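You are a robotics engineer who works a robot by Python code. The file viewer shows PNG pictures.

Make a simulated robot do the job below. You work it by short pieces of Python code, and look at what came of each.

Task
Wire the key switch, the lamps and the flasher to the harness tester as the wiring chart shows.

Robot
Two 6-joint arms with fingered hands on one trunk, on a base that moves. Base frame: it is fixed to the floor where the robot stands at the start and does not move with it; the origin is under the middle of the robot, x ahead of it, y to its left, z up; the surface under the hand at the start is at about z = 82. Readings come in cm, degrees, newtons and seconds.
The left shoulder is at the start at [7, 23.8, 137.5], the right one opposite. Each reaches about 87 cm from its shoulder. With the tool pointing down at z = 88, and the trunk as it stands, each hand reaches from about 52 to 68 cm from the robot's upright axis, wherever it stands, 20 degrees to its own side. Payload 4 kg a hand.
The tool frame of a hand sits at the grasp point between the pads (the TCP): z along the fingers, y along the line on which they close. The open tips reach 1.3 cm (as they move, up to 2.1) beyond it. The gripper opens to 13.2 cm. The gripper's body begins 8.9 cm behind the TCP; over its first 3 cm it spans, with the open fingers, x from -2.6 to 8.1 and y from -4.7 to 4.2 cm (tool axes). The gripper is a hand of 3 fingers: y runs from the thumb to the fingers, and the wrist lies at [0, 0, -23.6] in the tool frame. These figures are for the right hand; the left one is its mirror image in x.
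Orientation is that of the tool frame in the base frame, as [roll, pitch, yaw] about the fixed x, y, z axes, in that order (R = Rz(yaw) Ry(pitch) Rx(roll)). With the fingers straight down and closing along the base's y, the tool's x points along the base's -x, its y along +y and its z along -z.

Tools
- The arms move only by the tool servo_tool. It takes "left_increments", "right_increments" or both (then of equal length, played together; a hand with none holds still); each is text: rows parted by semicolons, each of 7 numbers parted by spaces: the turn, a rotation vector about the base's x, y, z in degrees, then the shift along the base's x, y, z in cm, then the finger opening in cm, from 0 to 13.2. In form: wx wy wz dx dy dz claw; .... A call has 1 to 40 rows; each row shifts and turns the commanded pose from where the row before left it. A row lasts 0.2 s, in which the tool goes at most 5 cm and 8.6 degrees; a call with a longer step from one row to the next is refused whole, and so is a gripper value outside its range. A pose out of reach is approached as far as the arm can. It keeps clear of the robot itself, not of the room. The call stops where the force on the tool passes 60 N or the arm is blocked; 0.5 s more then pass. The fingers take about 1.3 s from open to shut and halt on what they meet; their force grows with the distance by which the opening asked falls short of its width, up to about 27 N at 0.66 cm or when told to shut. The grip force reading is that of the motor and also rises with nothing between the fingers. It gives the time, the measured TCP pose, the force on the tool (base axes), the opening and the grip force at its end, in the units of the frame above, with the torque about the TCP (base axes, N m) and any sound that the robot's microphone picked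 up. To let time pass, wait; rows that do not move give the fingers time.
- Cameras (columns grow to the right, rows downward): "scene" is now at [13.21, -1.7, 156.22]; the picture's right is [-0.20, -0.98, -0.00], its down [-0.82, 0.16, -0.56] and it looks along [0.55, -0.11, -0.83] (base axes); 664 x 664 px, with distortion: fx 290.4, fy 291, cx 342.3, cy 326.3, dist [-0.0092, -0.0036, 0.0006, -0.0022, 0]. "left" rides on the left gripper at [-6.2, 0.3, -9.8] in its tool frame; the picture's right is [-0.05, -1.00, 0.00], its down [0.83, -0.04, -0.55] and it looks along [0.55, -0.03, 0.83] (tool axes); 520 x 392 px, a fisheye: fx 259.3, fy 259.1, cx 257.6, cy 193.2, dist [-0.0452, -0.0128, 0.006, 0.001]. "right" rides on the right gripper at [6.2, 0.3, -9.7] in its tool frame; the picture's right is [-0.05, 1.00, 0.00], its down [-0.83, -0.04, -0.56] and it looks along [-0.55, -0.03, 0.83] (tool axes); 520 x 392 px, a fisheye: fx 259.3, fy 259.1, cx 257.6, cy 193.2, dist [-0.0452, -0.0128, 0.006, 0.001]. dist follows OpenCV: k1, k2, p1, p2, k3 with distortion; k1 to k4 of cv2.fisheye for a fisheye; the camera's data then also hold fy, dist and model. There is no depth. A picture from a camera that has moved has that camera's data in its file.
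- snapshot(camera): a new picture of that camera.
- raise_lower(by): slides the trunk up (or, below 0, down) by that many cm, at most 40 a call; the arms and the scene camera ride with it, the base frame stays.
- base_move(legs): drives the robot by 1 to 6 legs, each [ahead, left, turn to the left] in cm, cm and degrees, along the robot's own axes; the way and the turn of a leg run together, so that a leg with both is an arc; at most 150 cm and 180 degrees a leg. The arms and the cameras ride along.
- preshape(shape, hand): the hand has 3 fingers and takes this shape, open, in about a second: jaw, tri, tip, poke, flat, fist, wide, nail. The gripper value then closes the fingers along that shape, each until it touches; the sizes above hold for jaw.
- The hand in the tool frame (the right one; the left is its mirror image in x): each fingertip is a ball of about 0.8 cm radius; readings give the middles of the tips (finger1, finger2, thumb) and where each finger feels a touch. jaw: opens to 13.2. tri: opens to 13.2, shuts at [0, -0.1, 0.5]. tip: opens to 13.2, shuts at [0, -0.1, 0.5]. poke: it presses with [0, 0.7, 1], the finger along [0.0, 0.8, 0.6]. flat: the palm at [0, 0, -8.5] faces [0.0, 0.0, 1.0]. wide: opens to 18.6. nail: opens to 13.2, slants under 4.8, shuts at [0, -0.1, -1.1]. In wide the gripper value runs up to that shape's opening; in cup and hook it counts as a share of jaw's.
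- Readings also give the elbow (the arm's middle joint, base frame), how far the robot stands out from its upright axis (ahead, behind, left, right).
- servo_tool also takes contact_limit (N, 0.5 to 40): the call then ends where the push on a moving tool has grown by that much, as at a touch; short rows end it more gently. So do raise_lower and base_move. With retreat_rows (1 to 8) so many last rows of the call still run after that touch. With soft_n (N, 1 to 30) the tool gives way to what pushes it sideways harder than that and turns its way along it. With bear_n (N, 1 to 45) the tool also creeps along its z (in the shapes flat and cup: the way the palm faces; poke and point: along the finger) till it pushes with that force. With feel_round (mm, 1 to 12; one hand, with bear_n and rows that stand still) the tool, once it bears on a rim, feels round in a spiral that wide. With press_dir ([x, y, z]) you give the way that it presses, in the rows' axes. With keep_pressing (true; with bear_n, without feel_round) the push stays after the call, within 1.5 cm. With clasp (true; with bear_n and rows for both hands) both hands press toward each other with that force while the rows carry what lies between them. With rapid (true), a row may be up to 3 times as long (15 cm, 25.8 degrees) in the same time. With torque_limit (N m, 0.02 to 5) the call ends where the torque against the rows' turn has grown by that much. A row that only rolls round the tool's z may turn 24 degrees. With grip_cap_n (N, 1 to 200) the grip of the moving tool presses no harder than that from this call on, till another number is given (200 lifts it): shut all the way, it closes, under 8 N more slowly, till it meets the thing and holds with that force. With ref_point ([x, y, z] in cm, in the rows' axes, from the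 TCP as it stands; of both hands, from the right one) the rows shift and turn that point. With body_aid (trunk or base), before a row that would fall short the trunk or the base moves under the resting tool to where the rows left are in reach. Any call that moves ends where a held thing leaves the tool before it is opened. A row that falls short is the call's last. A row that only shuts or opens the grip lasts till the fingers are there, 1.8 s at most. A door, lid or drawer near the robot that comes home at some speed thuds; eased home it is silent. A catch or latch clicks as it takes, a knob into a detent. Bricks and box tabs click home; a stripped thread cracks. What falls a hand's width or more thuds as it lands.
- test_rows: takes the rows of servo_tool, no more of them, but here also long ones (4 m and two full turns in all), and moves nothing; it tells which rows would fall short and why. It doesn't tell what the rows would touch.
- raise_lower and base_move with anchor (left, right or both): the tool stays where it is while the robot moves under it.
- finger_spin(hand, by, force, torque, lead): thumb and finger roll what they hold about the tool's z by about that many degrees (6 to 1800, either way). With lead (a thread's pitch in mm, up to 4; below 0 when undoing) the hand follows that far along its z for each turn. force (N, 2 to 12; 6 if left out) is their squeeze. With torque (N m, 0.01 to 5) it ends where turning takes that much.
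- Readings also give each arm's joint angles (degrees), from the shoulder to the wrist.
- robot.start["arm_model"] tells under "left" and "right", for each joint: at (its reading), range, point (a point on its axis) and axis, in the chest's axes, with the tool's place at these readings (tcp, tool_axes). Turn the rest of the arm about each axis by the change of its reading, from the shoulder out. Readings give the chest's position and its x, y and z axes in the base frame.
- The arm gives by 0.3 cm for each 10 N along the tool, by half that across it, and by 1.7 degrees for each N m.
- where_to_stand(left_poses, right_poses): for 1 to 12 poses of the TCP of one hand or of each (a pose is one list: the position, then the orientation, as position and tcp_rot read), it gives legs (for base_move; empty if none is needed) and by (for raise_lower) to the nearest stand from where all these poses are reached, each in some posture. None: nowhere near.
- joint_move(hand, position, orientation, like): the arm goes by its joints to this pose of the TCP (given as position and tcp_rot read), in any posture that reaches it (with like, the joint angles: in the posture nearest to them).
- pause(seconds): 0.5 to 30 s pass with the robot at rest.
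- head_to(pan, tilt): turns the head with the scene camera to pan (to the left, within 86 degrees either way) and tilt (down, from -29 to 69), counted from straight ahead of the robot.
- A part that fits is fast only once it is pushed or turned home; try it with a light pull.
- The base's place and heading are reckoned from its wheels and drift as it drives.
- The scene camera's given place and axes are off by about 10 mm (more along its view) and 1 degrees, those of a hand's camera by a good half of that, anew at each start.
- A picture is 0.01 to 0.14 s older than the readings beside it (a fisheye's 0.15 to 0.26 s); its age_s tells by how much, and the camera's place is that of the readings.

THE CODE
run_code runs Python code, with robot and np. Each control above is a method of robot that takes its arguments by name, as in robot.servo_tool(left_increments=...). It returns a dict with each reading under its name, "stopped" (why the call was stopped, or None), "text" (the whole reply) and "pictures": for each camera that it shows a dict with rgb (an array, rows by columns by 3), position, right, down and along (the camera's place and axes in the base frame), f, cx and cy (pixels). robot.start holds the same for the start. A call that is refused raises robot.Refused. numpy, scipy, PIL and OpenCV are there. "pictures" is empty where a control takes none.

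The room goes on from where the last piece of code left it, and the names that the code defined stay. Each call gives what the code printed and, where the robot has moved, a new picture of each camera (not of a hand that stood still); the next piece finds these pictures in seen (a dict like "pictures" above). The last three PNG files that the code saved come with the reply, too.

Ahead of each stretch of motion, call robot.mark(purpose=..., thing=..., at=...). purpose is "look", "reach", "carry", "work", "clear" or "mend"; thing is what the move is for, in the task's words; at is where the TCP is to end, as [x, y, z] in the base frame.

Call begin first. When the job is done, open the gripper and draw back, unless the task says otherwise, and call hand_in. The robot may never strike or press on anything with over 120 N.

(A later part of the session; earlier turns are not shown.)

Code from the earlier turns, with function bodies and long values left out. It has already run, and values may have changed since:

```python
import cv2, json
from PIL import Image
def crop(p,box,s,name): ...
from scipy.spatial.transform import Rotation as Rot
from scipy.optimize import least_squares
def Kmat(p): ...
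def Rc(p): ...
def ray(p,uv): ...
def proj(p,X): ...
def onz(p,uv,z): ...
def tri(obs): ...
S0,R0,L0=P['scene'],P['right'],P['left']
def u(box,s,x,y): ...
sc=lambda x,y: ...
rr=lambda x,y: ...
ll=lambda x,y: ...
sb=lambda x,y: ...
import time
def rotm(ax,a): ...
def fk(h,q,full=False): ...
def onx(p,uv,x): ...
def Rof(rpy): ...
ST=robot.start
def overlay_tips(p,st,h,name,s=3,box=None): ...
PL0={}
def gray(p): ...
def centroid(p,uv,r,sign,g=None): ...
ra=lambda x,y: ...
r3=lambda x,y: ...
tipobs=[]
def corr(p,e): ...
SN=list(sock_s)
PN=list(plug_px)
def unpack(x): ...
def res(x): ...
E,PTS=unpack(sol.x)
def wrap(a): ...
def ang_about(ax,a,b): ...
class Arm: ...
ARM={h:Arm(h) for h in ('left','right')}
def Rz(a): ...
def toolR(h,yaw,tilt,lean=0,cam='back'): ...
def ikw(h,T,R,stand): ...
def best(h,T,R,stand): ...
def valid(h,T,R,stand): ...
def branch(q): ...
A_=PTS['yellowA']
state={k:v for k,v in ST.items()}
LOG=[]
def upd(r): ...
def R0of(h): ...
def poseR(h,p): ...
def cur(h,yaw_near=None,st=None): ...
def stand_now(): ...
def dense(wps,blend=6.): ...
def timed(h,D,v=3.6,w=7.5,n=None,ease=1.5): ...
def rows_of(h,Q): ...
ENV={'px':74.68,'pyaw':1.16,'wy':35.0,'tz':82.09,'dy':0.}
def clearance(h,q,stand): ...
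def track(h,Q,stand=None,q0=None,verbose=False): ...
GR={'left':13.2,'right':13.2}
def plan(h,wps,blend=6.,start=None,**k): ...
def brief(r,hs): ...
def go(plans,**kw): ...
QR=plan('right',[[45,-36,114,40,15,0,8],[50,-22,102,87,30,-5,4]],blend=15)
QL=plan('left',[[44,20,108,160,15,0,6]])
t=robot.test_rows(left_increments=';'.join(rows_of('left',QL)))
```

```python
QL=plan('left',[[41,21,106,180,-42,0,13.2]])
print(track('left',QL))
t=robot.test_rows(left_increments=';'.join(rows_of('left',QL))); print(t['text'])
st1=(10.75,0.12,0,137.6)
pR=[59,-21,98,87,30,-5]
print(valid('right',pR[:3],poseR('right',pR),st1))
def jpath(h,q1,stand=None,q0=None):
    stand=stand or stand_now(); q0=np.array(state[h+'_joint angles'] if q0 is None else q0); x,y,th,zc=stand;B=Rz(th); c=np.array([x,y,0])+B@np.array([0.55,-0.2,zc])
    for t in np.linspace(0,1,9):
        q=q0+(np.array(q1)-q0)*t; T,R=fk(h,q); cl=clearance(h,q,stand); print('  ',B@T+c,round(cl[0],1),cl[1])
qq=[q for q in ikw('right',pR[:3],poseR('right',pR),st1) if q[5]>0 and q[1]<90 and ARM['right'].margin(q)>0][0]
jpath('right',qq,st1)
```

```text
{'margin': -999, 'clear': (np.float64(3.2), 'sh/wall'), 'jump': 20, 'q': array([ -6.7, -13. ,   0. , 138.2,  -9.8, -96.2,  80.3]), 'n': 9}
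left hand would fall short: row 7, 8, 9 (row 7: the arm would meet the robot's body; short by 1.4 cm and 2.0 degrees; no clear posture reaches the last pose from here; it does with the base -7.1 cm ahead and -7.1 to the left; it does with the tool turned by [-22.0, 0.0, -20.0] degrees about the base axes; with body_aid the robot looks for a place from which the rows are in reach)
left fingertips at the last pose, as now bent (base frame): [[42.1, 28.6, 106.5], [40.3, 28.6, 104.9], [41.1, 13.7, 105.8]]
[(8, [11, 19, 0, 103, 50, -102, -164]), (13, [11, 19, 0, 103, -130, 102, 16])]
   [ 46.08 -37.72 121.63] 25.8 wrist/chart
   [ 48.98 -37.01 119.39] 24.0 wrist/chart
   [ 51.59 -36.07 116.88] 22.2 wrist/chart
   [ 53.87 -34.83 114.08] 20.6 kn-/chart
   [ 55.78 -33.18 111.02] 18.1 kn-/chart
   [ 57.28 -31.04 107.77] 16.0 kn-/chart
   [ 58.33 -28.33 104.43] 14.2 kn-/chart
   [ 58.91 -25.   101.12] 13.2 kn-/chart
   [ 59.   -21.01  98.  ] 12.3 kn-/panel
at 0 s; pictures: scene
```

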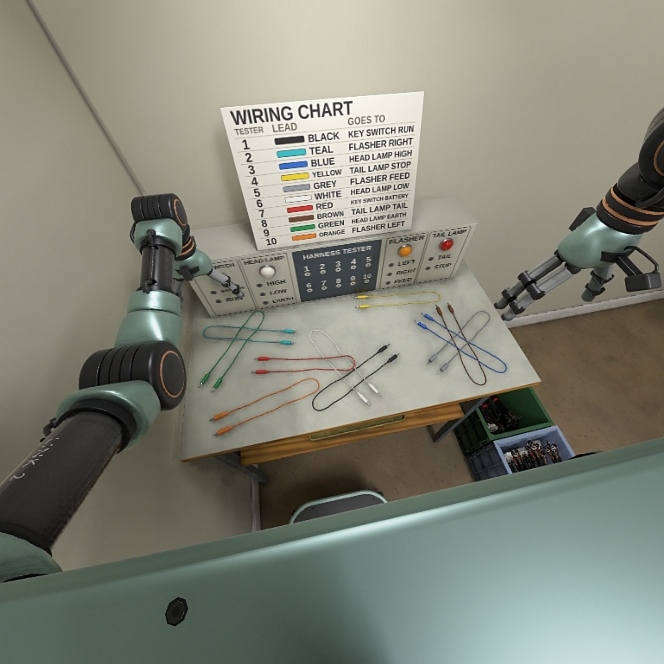

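```python
QL=plan('left',[[45,23.4,98,180,-30,0,13.2]])
print(track('left',QL))
t=robot.test_rows(left_increments=';'.join(rows_of('left',QL))); print(t['text'])
assert 'short' not in t['text'] or 'no row' in t['text'].lower() or 'none' in t['text'].lower()
robot.mark(purpose='clear',thing='left hand, away from the harness tester',at=[45,23.4,98])
r=go({'left':QL})
VIEWS=[]
def keep(r,tag):
    for c,p in r['pictures'].items(): VIEWS.append(dict(tag=tag,cam=c,p=p,st=dict(state)))
keep(r,'park')
robot.mark(purpose='reach',thing='yellow lead',at=[59,-21,98])
r=upd(robot.base_move(legs=[[11,0,0]])); print(r['text']); keep(r,'b1')
r=upd(robot.preshape(shape='tip',hand='right')); print(r['right_fingertips'])
r=upd(robot.joint_move(hand='right',position=pR[:3],orientation=Rot.from_matrix(poseR('right',pR)).as_euler('xyz',degrees=True).tolist(),like=qq.tolist())); brief(r,['right'])
```

```text
{'margin': np.float64(7.9), 'clear': (np.float64(3.2), 'sh/wall'), 'jump': 18, 'q': array([-10.3,  -1.7,   0. , 129.6,  -1.3, -89.5,  88.9]), 'n': 8}
every row is in reach
left fingertips at the last pose, as now bent (base frame): [[46.1, 31.0, 98.3], [44.1, 31.0, 97.1], [45.0, 16.1, 97.7]]
t 2.8 stopped None stand [ -0.25   0.12   0.   137.51]
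  left [  44.77   23.55   98.14 -179.95  -29.9    -0.26] F [0.0, 0.7, -0.4] T [0.0, -0.01, 0.0] gap 13.19 gf 0.1 q [-10.6, -0.7, 0.0, 130.7, -0.7, -90.2, 89.4]
clock: 4.7
left_position: [55.77, 23.44, 98.2]
left_tcp_rot: [179.7, 29.9, 179.8]
left_force: [-0.5, -0.9, 0.4]
left_torque: [-0.03, -0.01, 0.01]
left_finger_gap: 13.19
left_gripper_force: 0.0
left_shape: jaw
left_fingertips: [[-1.2, 7.4, 0.47], [1.2, 7.38, 0.54], [-0.07, -7.5, 0.34]]
left_joint angles: [-10.6, -0.7, 0.0, 130.9, -0.7, -90.2, 89.5]
left_elbow: [14.92, 23.27, 105.38]
right_position: [46.37, -38.14, 121.13]
right_tcp_rot: [179.9, -0.2, -180.0]
right_force: [-1.0, -0.5, -0.2]
right_torque: [-0.01, -0.02, -0.01]
right_finger_gap: 13.16
right_gripper_force: 0.0
right_shape: jaw
right_fingertips: [[1.15, 7.44, 0.49], [-1.2, 7.37, 0.53], [-0.01, -7.51, 0.37]]
right_joint angles: [16.6, 86.4, 0.0, 130.0, -81.8, 105.0, 131.6]
right_elbow: [21.0, -55.92, 136.45]
trunk travel left (down, up): [-82.0, 12.0]
robot x, y, heading: [10.83, -0.59, -0.1]
stands out: [47.2, 23.6, 31.9, 62.9]
chest position: [11.2, -0.21, 137.55]
chest axes: [[1.0, -0.001, -0.0019], [0.001, 1.0, 0.0009], [0.0019, -0.0009, 1.0]]
head pan, tilt: [-11.2, 56.1]
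[[1.15, 7.44, 0.49], [-1.2, 7.37, 0.53], [-0.01, -7.51, 0.37]]
t 9.6 stopped None stand [ 10.8   -0.59  -0.1  137.42]
  right [ 59.15 -20.93  98.07  86.95  30.02  -4.94] F [-0.5, -1.1, -0.5] T [0.03, 0.01, 0.0] gap 13.16 gf 0.1 q [10.9, 18.7, 0.0, 104.1, -130.1, 102.9, 16.2]
at 10 s; pictures: scene, right, left
```

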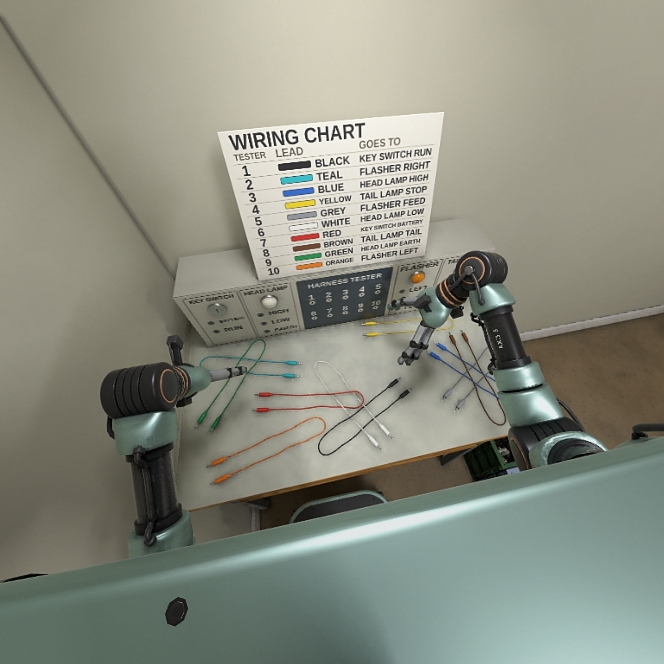

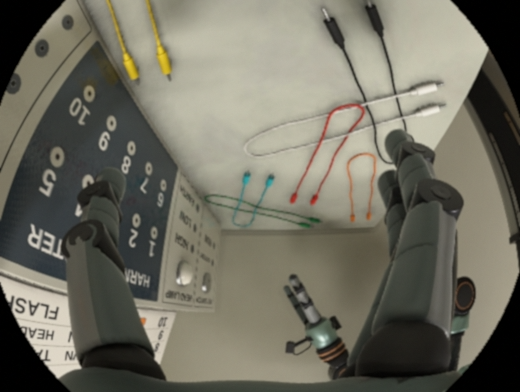

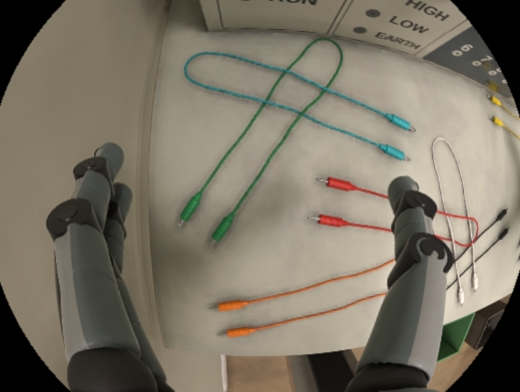

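```python
def stand_now():
    c=np.array(state['chest position']); a=state['chest axes'][0]; th=np.degrees(np.arctan2(a[1],a[0]))
    o=c-Rz(th)@np.array([0.55,-0.2,0]); return (o[0],o[1],th,c[2])
CAL={k:v.copy() for k,v in E.items()}
def C(p,c): return corr(p,CAL[c])
def ortho(p,O,ex,ey,w,h,res):
    nx,ny=int(round(w/res)),int(round(h/res))
    xs=(np.arange(nx)-(nx-1)/2)*res; ys=(np.arange(ny)-(ny-1)/2)*res
    G=np.array(O)+xs[None,:,None]*np.array(ex)+ys[:,None,None]*np.array(ey)
    uv=proj(p,G.reshape(-1,3)).reshape(ny,nx,2).astype(np.float32)
    uv[((G-p['position'])@Rc(p)[:,2])<0.05*np.linalg.norm(G-p['position'],axis=2)]=-10
    return cv2.remap(p['rgb'],uv[...,0],uv[...,1],cv2.INTER_CUBIC),G
def pan_axes():
    a=np.radians(ENV['pyaw']); return np.array([np.cos(a),np.sin(a),0]),np.array([np.sin(a),-np.cos(a),0]),np.array([0,0,-1.])
def table_view(p,cx,cy,w,h,res,z=82.74,grid=5):
    im,G=ortho(p,[cx,cy,z],[0,-1,0],[-1,0,0],w,h,res); im=im.copy()
    f=lambda x,y:(int(round((cy-y)/res+(im.shape[1]-1)/2)),int(round((cx-x)/res+(im.shape[0]-1)/2)))
    if grid:
        for x in np.arange(np.ceil((cx-h/2)/grid)*grid,cx+h/2,grid):
            cv2.putText(im,'%g'%x,(2,f(x,0)[1]+4),0,.45,(255,0,255),1)
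            for y in np.arange(np.ceil((cy-w/2)/grid)*grid,cy+w/2,grid): cv2.drawMarker(im,f(x,y),(255,0,255),0,5,1)
        for y in np.arange(np.ceil((cy-w/2)/grid)*grid,cy+w/2,grid): cv2.putText(im,'%g'%y,(f(0,y)[0]-10,12),0,.45,(255,0,255),1)
    return im,f
V1={c:seen[c] for c in seen}; ST1=dict(state)
n_,ex_,ey_=pan_axes()
ims=[]
for c in ('scene','right','left'):
    im,G=ortho(C(V1[c],c),[74.9,-8,93],ex_,ey_,80,22,0.055); im=im.copy()
    for k in SN:
        d=PTS[k]-np.array([74.9,-8,93]); cv2.drawMarker(im,(int(d@ex_/.055+im.shape[1]/2),int(d@ey_/.055+im.shape[0]/2)),(255,0,0),0,8,1)
    ims.append(im)
Image.fromarray(np.vstack(ims)).save('a.png')
ims=[]
for c in ('right','left'):
    im,f=table_view(C(V1[c],c),54,3,70,44,.06)
    for k in PN: cv2.drawMarker(im,f(*PTS[k][:2]),(255,255,0),0,10,1)
    ims.append(im)
Image.fromarray(np.vstack(ims)).save('b.png')
crop(V1['right'],(20,0,260,260),5,'c.png')
```

```text
at 10 s; pictures: a.png, b.png, c.png
```

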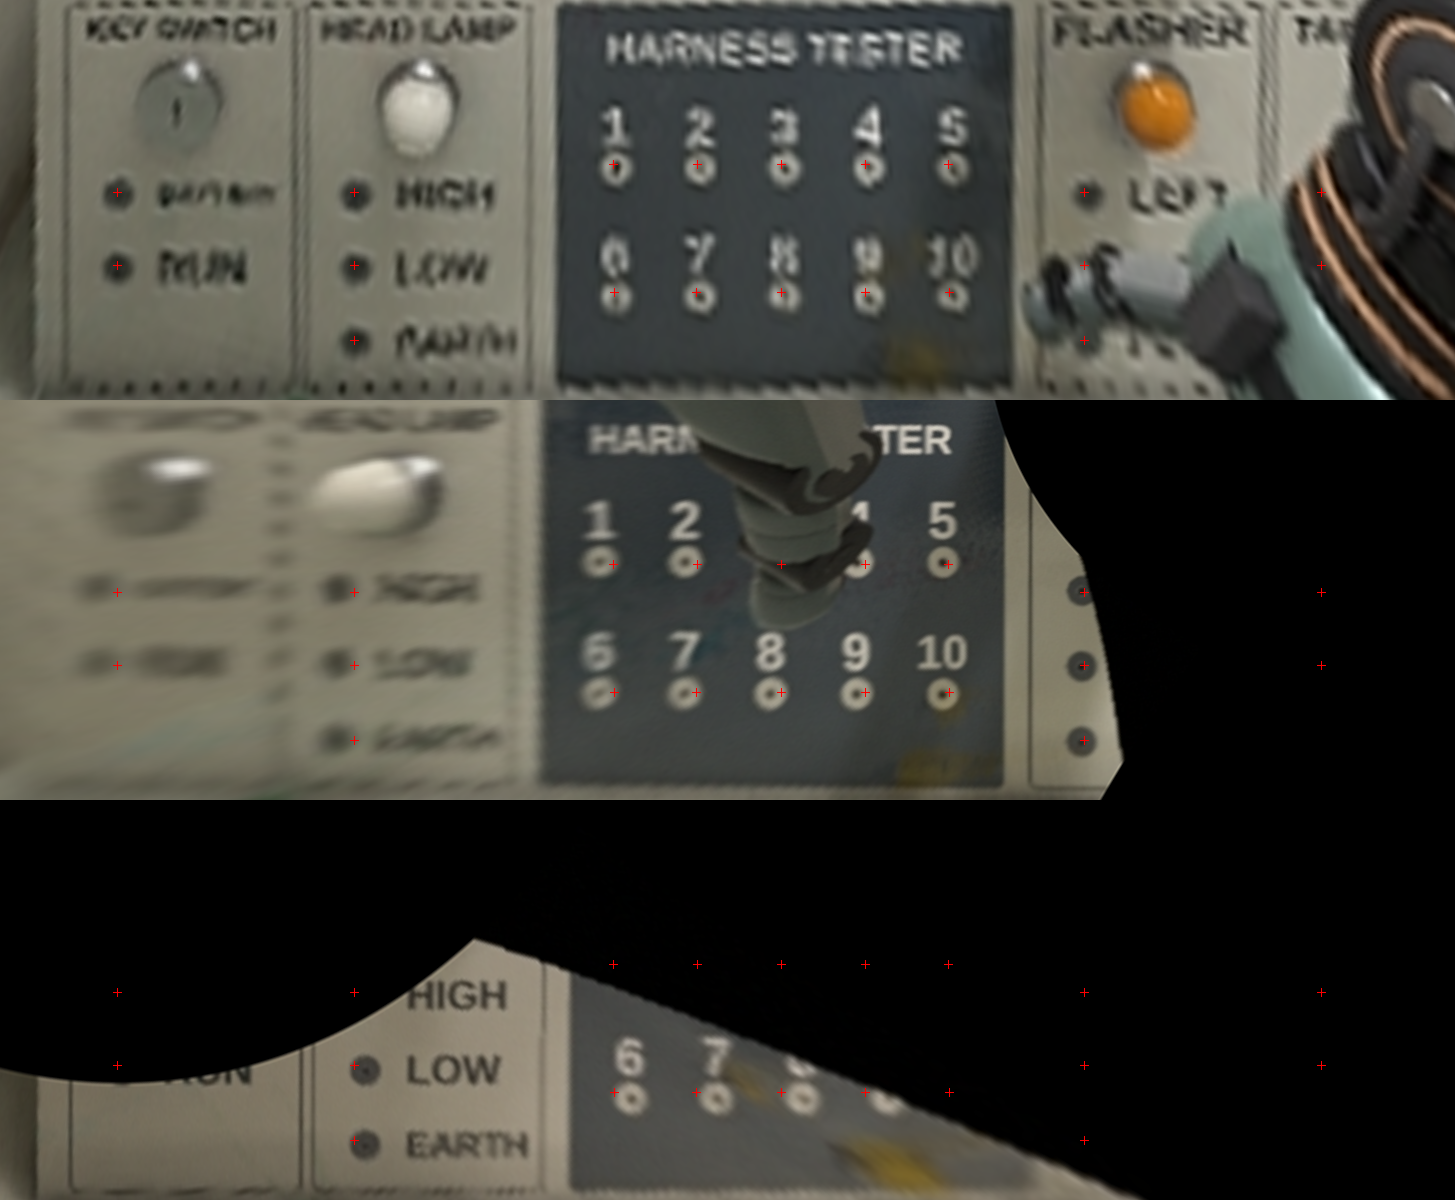

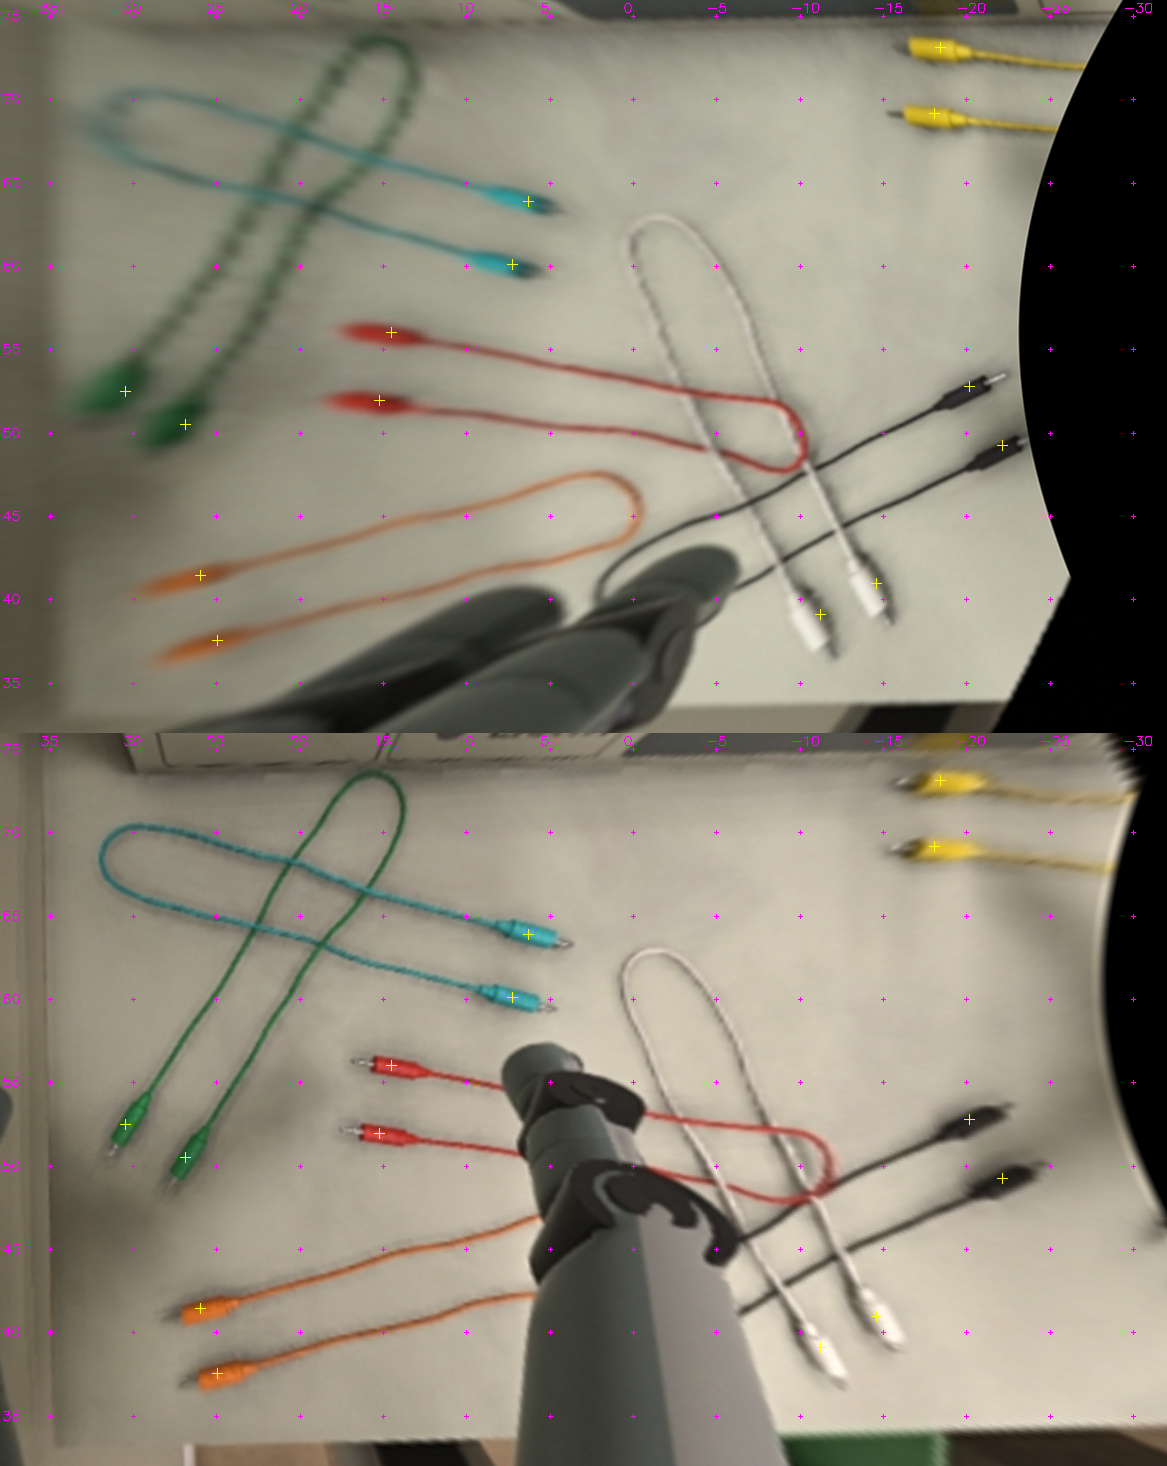

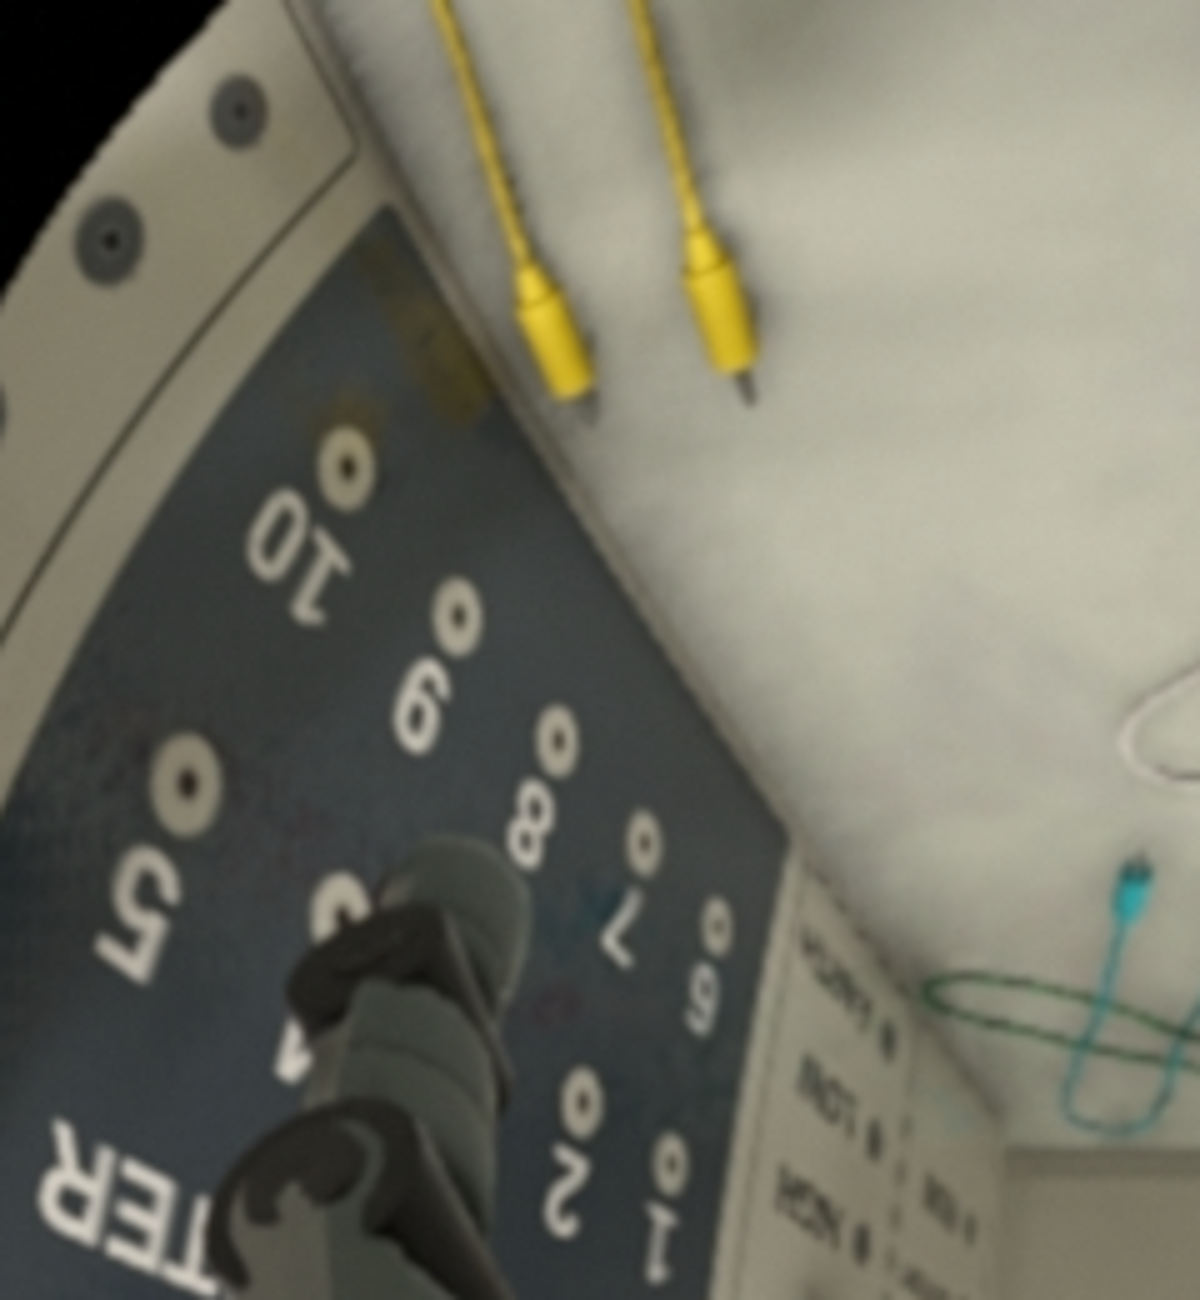

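```python
from scipy.ndimage import gaussian_filter
def find_socket(pc,X,name,search=1.0,res=0.04):
    n_,ex_,ey_=pan_axes(); uv=proj(pc,X); H,W=pc['rgb'].shape[:2]
    if not(6<uv[0]<W-6 and 6<uv[1]<H-6): return None
    if (X-pc['position'])@pc['along']<0: return None
    im,G=ortho(pc,X,ex_,ey_,2.4+2*search,2.4+2*search,res); g=im.astype(np.float32).mean(2)
    m=int(round(2.2/res))|1; r=np.hypot(*(np.mgrid[:m,:m]-(m-1)/2))*res
    t=np.where(r<.8,1.,0.); t=np.where(r<.2,-.1,t) if name.isdigit() else np.where(r<.2,-1.4,-t)
    d=np.linalg.norm(X-pc['position']); t=gaussian_filter(t,max(d/pc['f']*.9/res,1)).astype(np.float32)
    cc=cv2.matchTemplate(g,t,cv2.TM_CCOEFF_NORMED); iy,ix=np.unravel_index(cc.argmax(),cc.shape)
    if min(iy,ix)<1 or iy>=cc.shape[0]-1 or ix>=cc.shape[1]-1: return None
    sx=.5*(cc[iy,ix-1]-cc[iy,ix+1])/(cc[iy,ix-1]-2*cc[iy,ix]+cc[iy,ix+1]); sy=.5*(cc[iy-1,ix]-cc[iy+1,ix])/(cc[iy-1,ix]-2*cc[iy,ix]+cc[iy+1,ix])
    Y=G[0,0]+ex_*(ix+sx+(m-1)/2)*res+ey_*(iy+sy+(m-1)/2)*res
    return proj(pc,Y),float(cc.max()),Y
OBS=[]  # (picture, camera, epoch, name, uv, sigma)
def add_sockets(p,c,ep,thr=0.88,search=1.0,names=None,show=True):
    pc=C(p,c); got=[]
    for k in names or SN:
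        X=SOCK[k]; v=X-pc['position']
        if abs(v[0])/np.linalg.norm(v)<0.4: continue
        f=find_socket(pc,X,k,search)
        if f and f[1]>thr: OBS.append((p,c,ep,k,f[0],0.3 if c=='scene' else 0.4)); got.append('%s(%.2f %+.2f %+.2f)'%(k,f[1],*(f[2]-X)[1:]))
    if show: print(c,ep,' '.join(got))
    return len(got)
SOCK={k:PTS[k].copy() for k in SN}
add_sockets(S0,'scene',0,.8); add_sockets(R0,'right',0,.8)
for v in VIEWS: add_sockets(v['p'],v['cam'],0 if v['tag']=='park' else 1,.85,1.3)
for c in V1: add_sockets(V1[c],c,1,.85,1.3)
print([(v['tag'],v['cam']) for v in VIEWS])
im,f=table_view(C(V1['left'],'left'),51.5,28.5,10,9,.0125,grid=1); im2,f=table_view(C(V1['left'],'left'),54,15,10,9,.0125,grid=1)
Image.fromarray(np.hstack([im,im2])).save('a.png')
```

```text
scene 0 1(0.91 -0.03 -0.04) 2(0.92 +0.01 -0.00) 3(0.84 -0.03 -0.05) 4(0.93 -0.01 -0.02) 5(0.87 -0.01 +0.02) 6(0.90 +0.01 -0.01) 7(0.87 -0.02 -0.08) 8(0.92 -0.01 -0.02) 9(0.88 -0.00 -0.02) 10(0.94 +0.01 -0.08) BAT(0.97 +0.02 -0.02) RUN(0.97 -0.00 +0.01) HIGH(0.98 +0.00 -0.04) LOW(0.97 +0.00 +0.01) EARTH(0.97 -0.01 +0.07) LEFT(0.98 -0.00 +0.00) RIGHT(0.98 +0.00 -0.02) FEED(0.98 +0.02 +0.08) TAIL(0.98 -0.00 -0.02) STOP(0.98 +0.03 -0.04)
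right 0 3(0.98 +0.02 -0.04) 4(0.98 +0.02 -0.04) 5(0.97 +0.02 -0.03) 7(0.95 -0.05 -0.08) 8(0.98 +0.02 -0.06) 9(0.98 +0.00 -0.03) 10(0.97 -0.00 -0.06) RUN(0.98 +0.03 -0.02) LEFT(0.99 +0.01 -0.00) RIGHT(0.99 -0.01 -0.01) FEED(0.99 +0.00 +0.03) TAIL(0.99 +0.00 +0.02) STOP(0.99 -0.02 -0.00)
scene 1 2(0.94 -0.13 -0.16) 3(0.90 -0.20 -0.12) 4(0.92 -0.19 -0.13) 5(0.90 -0.21 -0.13) 6(0.91 -0.12 -0.19) 7(0.87 -0.19 -0.14) 8(0.91 -0.16 -0.12) 9(0.88 -0.18 -0.14) 10(0.88 -0.19 -0.18) BAT(0.97 -0.07 -0.07) RUN(0.98 -0.07 -0.10) HIGH(0.98 -0.09 -0.13) LOW(0.98 -0.09 -0.12) EARTH(0.97 -0.09 -0.03) LEFT(0.98 -0.21 -0.16)
right 1 1(0.96 +0.60 +0.20) 2(0.96 +0.58 +0.19) 5(0.95 +0.27 +0.15) 6(0.95 +0.69 +0.02) 7(0.96 +0.57 +0.01) 8(0.96 +0.51 -0.01) 9(0.96 +0.43 -0.02) 10(0.95 +0.33 -0.05) RIGHT(0.98 +0.14 -0.01) FEED(0.96 +0.21 -0.01)
left 1 6(0.96 -0.83 -0.27) 7(0.95 -0.97 -0.26) 8(0.94 -1.05 -0.26) LOW(0.99 -0.55 -0.22) EARTH(0.98 -0.57 -0.18)
[]
at 10 s; pictures: a.png
```

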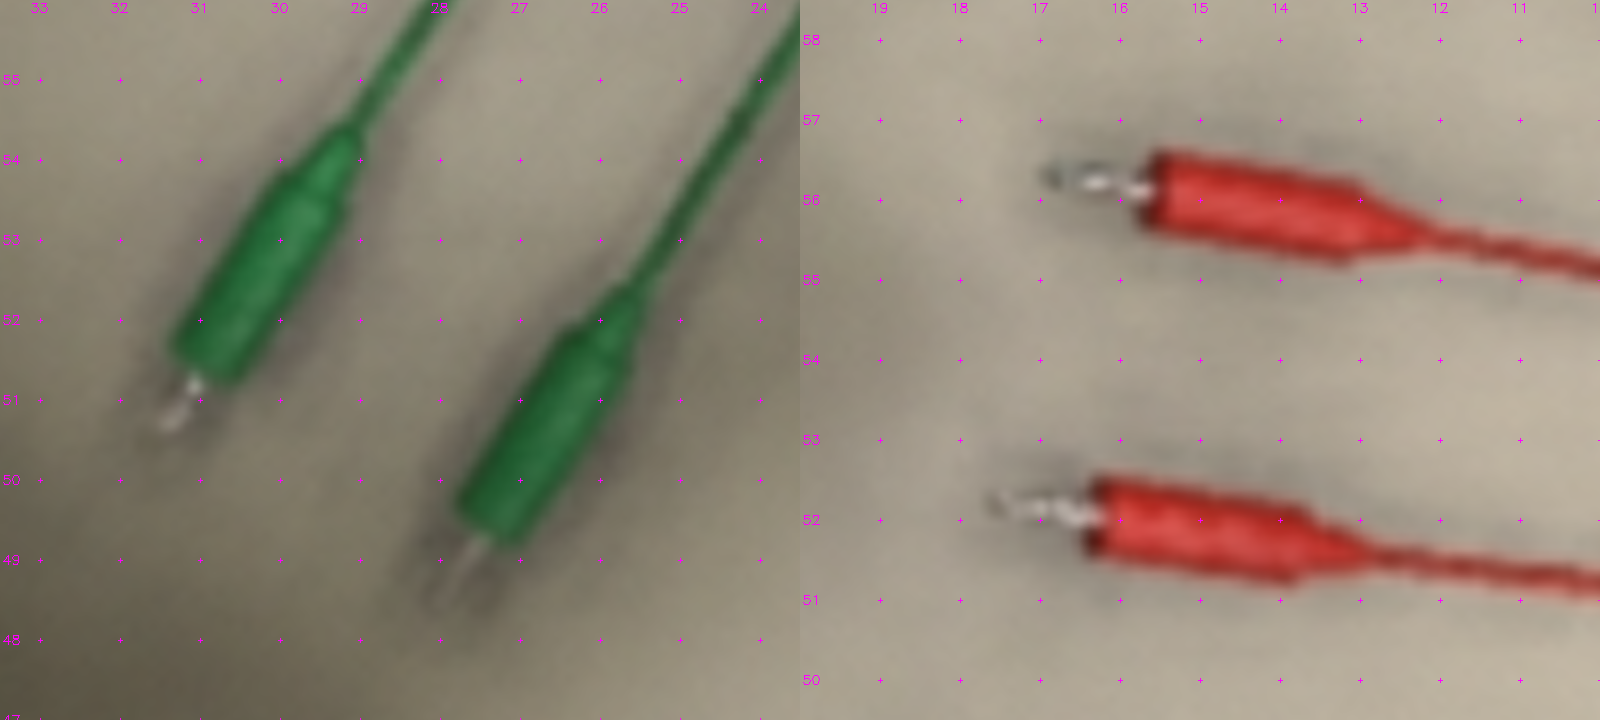

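```python
import scipy.sparse as sps
PR=.5
def plug_sdf(p,uv,cen,d,parts='br'):
    D=ray(p,uv); o=p['position']; t0=D@(cen-o); ts=t0[:,None]+np.linspace(-3,3,61)[None]
    X=o+D[:,None,:]*ts[...,None]-cen; s=X@d; r=np.linalg.norm(X-s[...,None]*d,axis=2)
    def cyl(a,b,ra,rb):
        rad=ra+(rb-ra)*np.clip((s-a)/(b-a),0,1); u1=r-rad; u2=np.maximum(a-s,s-b)
        return (np.hypot(np.maximum(u1,0),np.maximum(u2,0))+np.minimum(np.maximum(u1,u2),0)).min(1)
    out=np.minimum(cyl(-1.2,1.2,PR,PR),cyl(-2.2,-1.2,.22,.4))
    if 'c' in parts: out=np.minimum(out,cyl(-3.,-2.2,.14,.14))
    if 'p' in parts: out=np.minimum(out,cyl(1.2,2.55,.19,.19))
    return out/t0*p['f']
PAL={'yellow':(225,195,40),'teal':(30,160,170),'red':(200,45,40),'green':(30,115,55),'orange':(220,120,40),'blue':(40,85,195),'brown':(105,60,40),'grey':(125,128,138)}
def likeness(rgb,col,bg):
    rgb=rgb.astype(float); L=rgb.mean(-1); bL=np.mean(bg)
    if col=='black': return np.clip((.62*bL-L)/(.36*bL),0,1)
    if col=='white': return np.clip((L-bL*1.02)/(.12*bL),0,1)
    wb=np.array(bg)/bL/np.array([1.03,1.03,.94])
    ch=lambda c:(c+12)/(c+12).mean(-1,keepdims=True)
    b=ch(np.array(bg,float)); uu=ch(np.array(PAL[col])*wb)-b
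    c=ch(rgb)-b; a=c@uu/(uu@uu); off=np.linalg.norm(c-a[...,None]*uu,axis=-1)/np.linalg.norm(uu)
    return np.clip(a/.8-np.maximum(off-.35,0),0,1)
def dirv(yaw,pitch=0): y,pp=np.radians([yaw,pitch]); return np.array([np.cos(y)*np.cos(pp),np.sin(y)*np.cos(pp),np.sin(pp)])
def roi(p,cen,d,pad):
    c=proj(p,np.array([cen+d*s for s in(-3,2.6)])); k=p['f']/np.linalg.norm(cen-p['position']); m=(PR+pad)*k+1; H,W=p['rgb'].shape[:2]
    x0,y0=np.maximum(np.floor(c.min(0)-m),0).astype(int); x1,y1=np.minimum(np.ceil(c.max(0)+m),[W-1,H-1]).astype(int)
    ys,xs=np.mgrid[y0:y1+1,x0:x1+1]; uv=np.c_[xs.ravel(),ys.ravel()].astype(float)
    return uv[plug_sdf(p,uv,cen,d)<pad*k+1]
def fit_lying(p,col,x,y,yaw,z=None,pad=.9):
    z=ENV['tz']+PR if z is None else z; v=np.array([x,y,yaw],float)
    for it,pd in enumerate((pad,.45)):
        uv=roi(p,np.array([v[0],v[1],z]),dirv(v[2]),pd); px=p['rgb'][uv[:,1].astype(int),uv[:,0].astype(int)]
        if it==0:
            u2=roi(p,np.array([v[0],v[1],z]),dirv(v[2]),pad+.7); bg=np.median(p['rgb'][u2[:,1].astype(int),u2[:,0].astype(int)],0)
        f=likeness(px,col,bg); k=p['f']/np.linalg.norm(np.array([v[0],v[1],z])-p['position']); bl=max(.7,(.2 if it==0 else .04)*k)
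        def rs(w):
            m=1/(1+np.exp(np.clip(plug_sdf(p,uv,np.array([w[0],w[1],z]),dirv(w[2]),'brc')/bl*1.7,-30,30))); return m*(m@f)/(m@m+1e-9)-f
        s=least_squares(rs,v,x_scale=[1,1,20],diff_step=None,max_nfev=25); v=s.x
    return v,1-np.sum(s.fun**2)/np.sum(f**2+1e-9)
def draw_plug(im,p,cen,d,org,s,colr=(255,0,255)):
    v=cen-p['position']; a=np.cross(d,v); a/=np.linalg.norm(a); b=np.cross(d,a)
    def pl(Ps):
        q=(proj(p,np.array(Ps))-org+.5)*s-.5; cv2.polylines(im,[np.round(q*16).astype(np.int32)],False,colr,1,cv2.LINE_AA,4)
    for sg in(1,-1): pl([cen+d*x+a*r*sg for x,r in((-2.2,.22),(-1.2,.4),(-1.2,PR),(1.2,PR),(1.2,.19),(2.55,.19),(2.55,0))])
    for x in(1.2,-1.2): pl([cen+d*x+PR*(a*np.cos(t)+b*np.sin(t)) for t in np.linspace(0,2*np.pi,25)])
def zoom(p,X,half,s,plugs=(),marks=(),flip=False):
    c=np.round(proj(p,X)).astype(int); org=c-half
    im=cv2.warpAffine(p['rgb'],np.array([[s,0,(.5-org[0])*s-.5],[0,s,(.5-org[1])*s-.5]],float),(2*half*s,2*half*s),flags=cv2.INTER_CUBIC)
    for cen,d in plugs: draw_plug(im,p,cen,d,org,s)
    for M in marks:
        q=(proj(p,M)-org+.5)*s-.5; cv2.drawMarker(im,(int(round(q[0])),int(round(q[1]))),(0,255,0),0,12,1)
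    return im[::-1,::-1].copy() if flip else im
import re
colof=lambda k:re.sub('[AB]$','',k)
PLUG={k:np.r_[PTS[k][:2],PL0[k][1]+0.5] for k in PN}
t0=time.time(); POBS=[]
for p,c,ep,ks in [(S0,'scene',0,PN),(R0,'right',0,['yellowA','yellowB','blackA','blackB','blueA','blueB','brownA','brownB','redA','redB','orangeA','orangeB']),(L0,'left',0,['tealA','tealB','redA','redB','greenA','greenB','orangeA','orangeB']),
   (V1['scene'],'scene',1,['yellowA','yellowB','tealA','tealB','redA','redB','greenA','greenB','orangeA','orangeB','blackA','blackB','blueA','blueB','brownA']),(V1['right'],'right',1,['yellowA','yellowB','blackA','blackB','redA','redB']),(V1['left'],'left',1,['tealA','tealB','redA','redB','greenA','greenB','orangeA','orangeB','blackA','blackB'])]:
    pc=C(p,c); s=''
    for k in ks:
        if colof(k) in('white','grey'): continue
        v,q=fit_lying(pc,colof(k),*PLUG[k]); s+=' %s(%.2f %+.1f %+.1f %.0f)'%(k,q,v[0]-PLUG[k][0],v[1]-PLUG[k][1],v[2])
        if q>.85: POBS.append((p,c,ep,k,proj(pc,[v[0],v[1],ENV['tz']+PR]),.4 if c=='scene' else .7))
    print(c,ep,s)
print(time.time()-t0)
```

```text
scene 0  yellowA(0.86 +0.1 +0.0 80) yellowB(0.95 +0.0 +0.0 85) tealA(0.97 +0.2 +0.2 -105) tealB(0.97 +0.2 +0.2 -105) redA(0.97 +0.1 +0.1 80) redB(0.97 +0.1 +0.1 81) greenA(0.96 +0.3 +0.0 148) greenB(0.96 +0.3 +0.1 146) orangeA(0.98 +0.1 +0.1 104) orangeB(0.98 +0.1 +0.0 104) blackA(0.87 +0.0 +0.1 -63) blackB(0.88 +0.0 -0.0 -63) blueA(0.96 +0.2 -0.0 38) blueB(0.96 -0.0 -0.1 38) brownA(0.95 -0.0 -0.0 0) brownB(0.93 -0.0 +0.0 -1)
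right 0  yellowA(0.92 +0.2 +0.2 84) yellowB(0.96 +0.1 -0.1 84) blackA(0.80 -0.0 +0.0 -64) blackB(0.78 -0.0 +0.1 -64) blueA(0.96 +0.2 -0.1 39) blueB(0.96 +0.1 -0.1 39) brownA(0.94 -0.1 -0.1 1) brownB(0.93 -0.1 -0.0 1) redA(0.96 +0.1 +0.0 79) redB(0.97 +0.2 -0.0 82) orangeA(0.97 +0.1 -0.0 105) orangeB(0.97 +0.2 -0.1 103)
left 0  tealA(0.98 +0.0 -0.0 -105) tealB(0.98 -0.0 -0.0 -105) redA(0.97 -0.1 -0.1 81) redB(0.98 -0.1 -0.1 82) greenA(0.98 +0.0 +0.0 148) greenB(0.97 -0.1 +0.1 148) orangeA(0.98 -0.2 +0.0 106) orangeB(0.98 -0.2 -0.0 106)
scene 1  yellowA(0.90 +0.0 -0.2 85) yellowB(0.95 -0.1 -0.1 86) tealA(0.97 +0.2 +0.1 -104) tealB(0.98 +0.1 +0.0 -104) redA(0.97 +0.0 -0.0 80) redB(0.97 +0.0 -0.0 80) greenA(0.96 +0.2 -0.0 148) greenB(0.98 +0.2 -0.0 147) orangeA(0.98 +0.0 -0.0 104) orangeB(0.98 -0.0 -0.0 104) blackA(0.87 -0.1 -0.1 -64) blackB(0.87 -0.0 -0.1 -63) blueA(0.96 +0.1 -0.2 39) blueB(0.97 -0.0 -0.1 40) brownA(0.96 -0.1 -0.2 0)
right 1  yellowA(0.98 -0.1 +0.4 84) yellowB(0.97 -0.1 +0.3 85) blackA(0.94 -0.4 +0.2 -64) blackB(0.95 -0.4 +0.2 -63) redA(0.97 -0.2 +0.8 81) redB(0.97 -0.2 +0.8 82)
left 1  tealA(0.98 +0.0 -0.2 -105) tealB(0.98 -0.0 -0.2 -105) redA(0.99 -0.1 -0.2 80) redB(0.98 -0.1 -0.3 82) greenA(0.98 -0.0 -0.2 147) greenB(0.98 -0.0 -0.1 147) orangeA(0.98 -0.2 -0.2 105) orangeB(0.98 -0.2 -0.2 105) blackA(0.92 -0.2 -0.4 -65) blackB(0.94 -0.1 -0.3 -64)
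39.61796474456787
at 10 s; pictures: none, as the robot has not moved
```

```python
EP={0:np.array([0,0.]),1:np.array([11,0.])}; DRIFT={0:np.zeros(3),1:np.zeros(3)}; epoch=1
PANP=np.array([74.5,1.16, -10.95,4.6,94.95,87.92, 25.5,12.5,-27.6,-40.7, 93.44,4.05, 82.09])
def socks_of(v):
    px,pyaw,yc,dy,z1,z2,k,hh,f,t,zd,dz,tz=v; a=np.radians(pyaw); o={}
    F=lambda y,z:np.array([px-np.sin(a)*y,np.cos(a)*y,z])
    for i in range(10): o[str(i+1)]=F(yc-(i%5-2)*dy,z1 if i<5 else z2)
    for y,ns in((k,['BAT','RUN']),(hh,['HIGH','LOW','EARTH']),(f,['LEFT','RIGHT','FEED']),(t,['TAIL','STOP'])):
        for j,nm in enumerate(ns): o[nm]=F(y,zd-j*dz)
    return o
def w2r(X,e,d=None):
    d=DRIFT[e] if d is None else d; pv=np.r_[EP[e],0]
    return (np.array(X)-pv-np.r_[d[:2],0])@Rz(d[2])+pv
def r2w(X,e,d=None):
    d=DRIFT[e] if d is None else d; pv=np.r_[EP[e],0]
    return (np.array(X)-pv)@Rz(d[2]).T+pv+np.r_[d[:2],0]
PLW={k:PLUG[k][:2].copy() for k in PN}
EXTRA=[]
def BA(show=True):
    global PANP
    allobs=OBS+POBS; views={}
    for o in allobs: views.setdefault(id(o[0]),[]).append(o)
    views=list(views.values()); eps=[e for e in EP if e>0]; pn=sorted({o[3] for o in POBS}); nv=len(views)
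    i1=18;i2=i1+13;i3=i2+3*len(eps);i4=i3+2*len(pn)
    x0=np.r_[CAL['scene'],CAL['right'],CAL['left'],PANP,np.concatenate([DRIFT[e] for e in eps]),np.concatenate([PLW[k] for k in pn]),np.zeros(6*nv)]
    ci={'scene':0,'right':6,'left':12}
    def rs(x,split=False):
        pts=socks_of(x[i1:i2]); tz=x[i2-1]
        for j,k in enumerate(pn): pts[k]=np.r_[x[i3+2*j:i3+2*j+2],tz+PR]
        D={0:np.zeros(3)}; D.update({e:x[i2+3*j:i2+3*j+3] for j,e in enumerate(eps)}); r=[]
        for j,vw in enumerate(views):
            p,c,e=vw[0][:3]; nz=x[i4+6*j:i4+6*j+6]; pc=corr(p,x[ci[c]:ci[c]+6]+nz)
            r.append(((proj(pc,w2r(np.array([pts[o[3]] for o in vw]),e,D[e]))-np.array([o[4] for o in vw]))/np.array([o[5] for o in vw])[:,None]).ravel())
        if split: return r
        r.append((x[i4:].reshape(-1,6)/[.04,.04,.04,.07,.07,.07]).ravel())
        r+=[(proj(corr(p,x[ci[c]:ci[c]+6]),X)-uv)/s for p,c,X,uv,s in tipobs]
        r+=[x[0:6]/[.6,.6,1,.7,.7,.7],x[6:12]/[.4,.4,.6,.45,.45,.45],x[12:18]/[.4,.4,.6,.45,.45,.45],[(tz-82)/.5]]
        for e in eps: r.append((D[e]-D[e-1])/[.5,.5,.5])
        for f in EXTRA: r.append([f(pts,tz,D)])
        return np.concatenate(r)
    s=least_squares(rs,x0,loss='soft_l1',max_nfev=30); x=s.x; sd=np.sqrt(np.diag(np.linalg.inv(s.jac.T@s.jac)))
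    for c in ci: CAL[c]=x[ci[c]:ci[c]+6].copy()
    PANP=x[i1:i2].copy()
    for j,e in enumerate(eps): DRIFT[e]=x[i2+3*j:i2+3*j+3].copy()
    for j,k in enumerate(pn): PLW[k]=x[i3+2*j:i3+2*j+2].copy()
    refresh()
    if show:
        print('rms per view',[(vw[0][1][0],vw[0][2],round(float(np.sqrt(np.mean(r**2))),1)) for vw,r in zip(views,rs(x,True))][-12:])
        for c in ci: print(c,CAL[c],'+-',sd[ci[c]:ci[c]+6])
        print('panel',PANP,'+-',sd[i1:i2]); print('drift',DRIFT[epoch])
def refresh():
    W=socks_of(PANP)
    for k in W: SOCK[k]=w2r(W[k],epoch)
    ENV['pyaw']=PANP[1]-DRIFT[epoch][2]; o=w2r([PANP[0],0,0],epoch); ENV['px']=o[0]+np.tan(np.radians(ENV['pyaw']))*o[1]; ENV['tz']=PANP[-1]; ENV['dy']=o[1]; ENV['wy']=35+o[1]
BA(); print(ENV); print({k:w2r(np.r_[PLW[k],0],epoch)[:2] for k in('yellowA','yellowB')})
```

```text
rms per view [('s', 0, 0.2), ('r', 0, 0.2), ('s', 1, 0.2), ('r', 1, 0.3), ('l', 1, 0.2), ('l', 0, 0.2)]
scene [-0.74 -0.25 -0.5   0.28 -0.43 -0.25] +- [0.28 0.31 0.16 0.21 0.19 0.14]
right [ 0.39  0.61  0.09 -0.33  0.28  1.17] +- [0.09 0.07 0.1  0.11 0.13 0.15]
left [-0.04 -0.05  0.05 -0.19  0.06  0.12] +- [0.09 0.08 0.09 0.2  0.16 0.14]
panel [ 74.29   1.05 -11.02   4.58  95.28  88.27  25.29  12.33 -27.55 -40.5   93.8    4.03  82.43] +- [0.1  0.18 0.11 0.01 0.09 0.1  0.14 0.12 0.12 0.14 0.1  0.03 0.1 ]
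drift [ 0.14  0.11 -0.02]
{'px': np.float64(74.139703505468), 'pyaw': np.float64(1.0679156811845836), 'wy': np.float64(34.91050498502062), 'tz': np.float64(82.42983290176832), 'dy': np.float64(-0.08949501497937488)}
{'yellowA': array([ 72.74, -18.43]), 'yellowB': array([ 68.74, -18.1 ])}
at 10 s; pictures: none, as the robot has not moved
```

```python
PIN={'right':np.array([0,-0.1,0.5]),'left':np.array([0,-0.1,0.5])}
def pose_at(h,M,yaw,tilt,lean,g): return np.r_[np.array(M)-toolR(h,yaw,tilt,lean)@PIN[h],yaw,tilt,lean,g]
def check(h,Q,test=True):
    t=track(h,Q); print(h,t)
    if test:
        rows=rows_of(h,Q)
        if len(rows)>40: rows=rows_of(h,Q[np.unique(np.r_[np.arange(0,len(Q),int(np.ceil(len(Q)/39))),len(Q)-1])])
        tx=robot.test_rows(**{h+'_increments':';'.join(rows)})['text']; ok='every row is in reach' in tx
        if not ok: print(tx)
        return ok
pb=np.array([68.74,-18.1,ENV['tz']+.8])-0.35*dirv(85)
g=pose_at('right',pb+[0,0,3.5],85,30,-4,2.4)
Q=plan('right',[[64,-19.8,93,86,30,-5,4],g],blend=5,v=3)
assert check('right',Q)
robot.mark(purpose='reach',thing='yellow lead',at=list(g[:3]-[0,0,3.5]))
r=go({'right':Q}); print(r['right_fingertips'],g)
```

```text
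right {'margin': np.float64(12.7), 'clear': (np.float64(2.1), 'kn-/panel'), 'jump': 9, 'q': array([  26.3,    7.5,    0. ,   63.6, -143.2,   86. ,   -0.5]), 'n': 7}
t 11.5 stopped None stand [ 10.67   0.    -0.06 137.42]
  right [ 68.35 -18.77  87.06  85.27  29.78  -4.08] F [-0.8, 0.3, -0.3] T [0.02, 0.01, 0.01] gap 4.2 gf 0.1 q [25.5, 7.7, 0.0, 65.5, -143.2, 86.6, -0.2]
[[1.21, 2.34, 0.59], [-1.16, 2.45, 0.6], [0.04, -3.65, 0.53]] [ 68.56 -18.69  87.15  85.    30.    -4.     2.4 ]
at 12 s; pictures: scene, right
```

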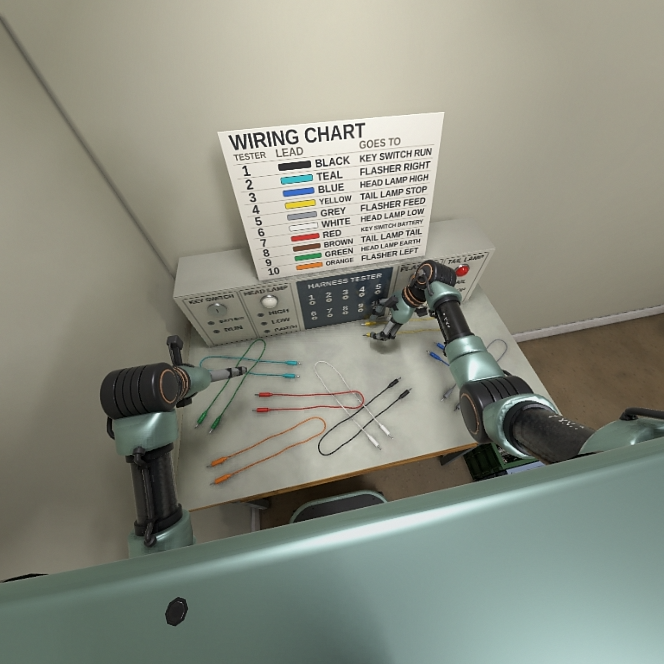

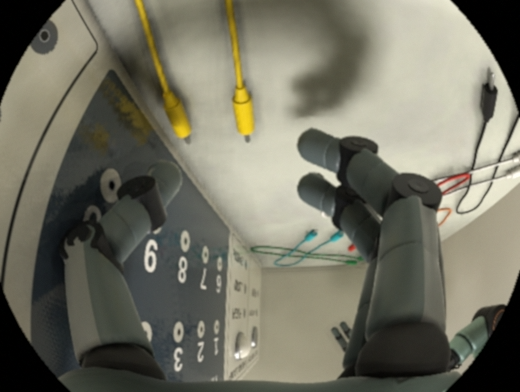

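```python
print(r['text'])
s=robot.snapshot(camera='right'); print(s['text'])
crop(seen['scene'],(340,240,480,380),7,'a.png')
overlay_tips(C(s['pictures']['right'],'right'),state,'right','b.png',s=3,box=(0,60,520,392))
```

```text
clock: 11.5
left_position: [55.74, 23.47, 98.15]
left_tcp_rot: [179.8, 29.9, 179.9]
left_force: [0.7, -0.9, 0.1]
left_torque: [-0.02, 0.0, 0.01]
left_finger_gap: 13.19
left_gripper_force: 0.1
left_shape: jaw
left_fingertips: [[-1.2, 7.4, 0.47], [1.2, 7.38, 0.54], [-0.07, -7.5, 0.34]]
left_joint angles: [-10.7, -0.7, 0.0, 131.0, -0.7, -90.3, 89.5]
left_elbow: [14.68, 23.45, 105.32]
right_position: [68.35, -18.77, 87.06]
right_tcp_rot: [-175.3, 29.7, -92.4]
right_force: [-0.8, 0.3, -0.3]
right_torque: [0.02, 0.01, 0.01]
right_finger_gap: 4.2
right_gripper_force: 0.1
right_shape: tip
right_fingertips: [[1.21, 2.34, 0.59], [-1.16, 2.45, 0.6], [0.04, -3.65, 0.53]]
right_joint angles: [25.5, 7.7, 0.0, 65.5, -143.2, 86.6, -0.2]
right_elbow: [34.35, -28.46, 109.88]
right joints allow a turn about the tool's z of: [170.0, -170.0]
trunk travel left (down, up): [-82.0, 12.0]
robot x, y, heading: [10.8, -0.59, -0.1]
stands out: [64.2, 23.6, 32.0, 35.5]
chest position: [11.22, -0.2, 137.42]
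chest axes: [[1.0, -0.0011, -0.0019], [0.0011, 1.0, 0.0002], [0.0019, -0.0002, 1.0]]
head pan, tilt: [-11.2, 56.1]
taken
at 12 s; pictures: a.png, b.png
```

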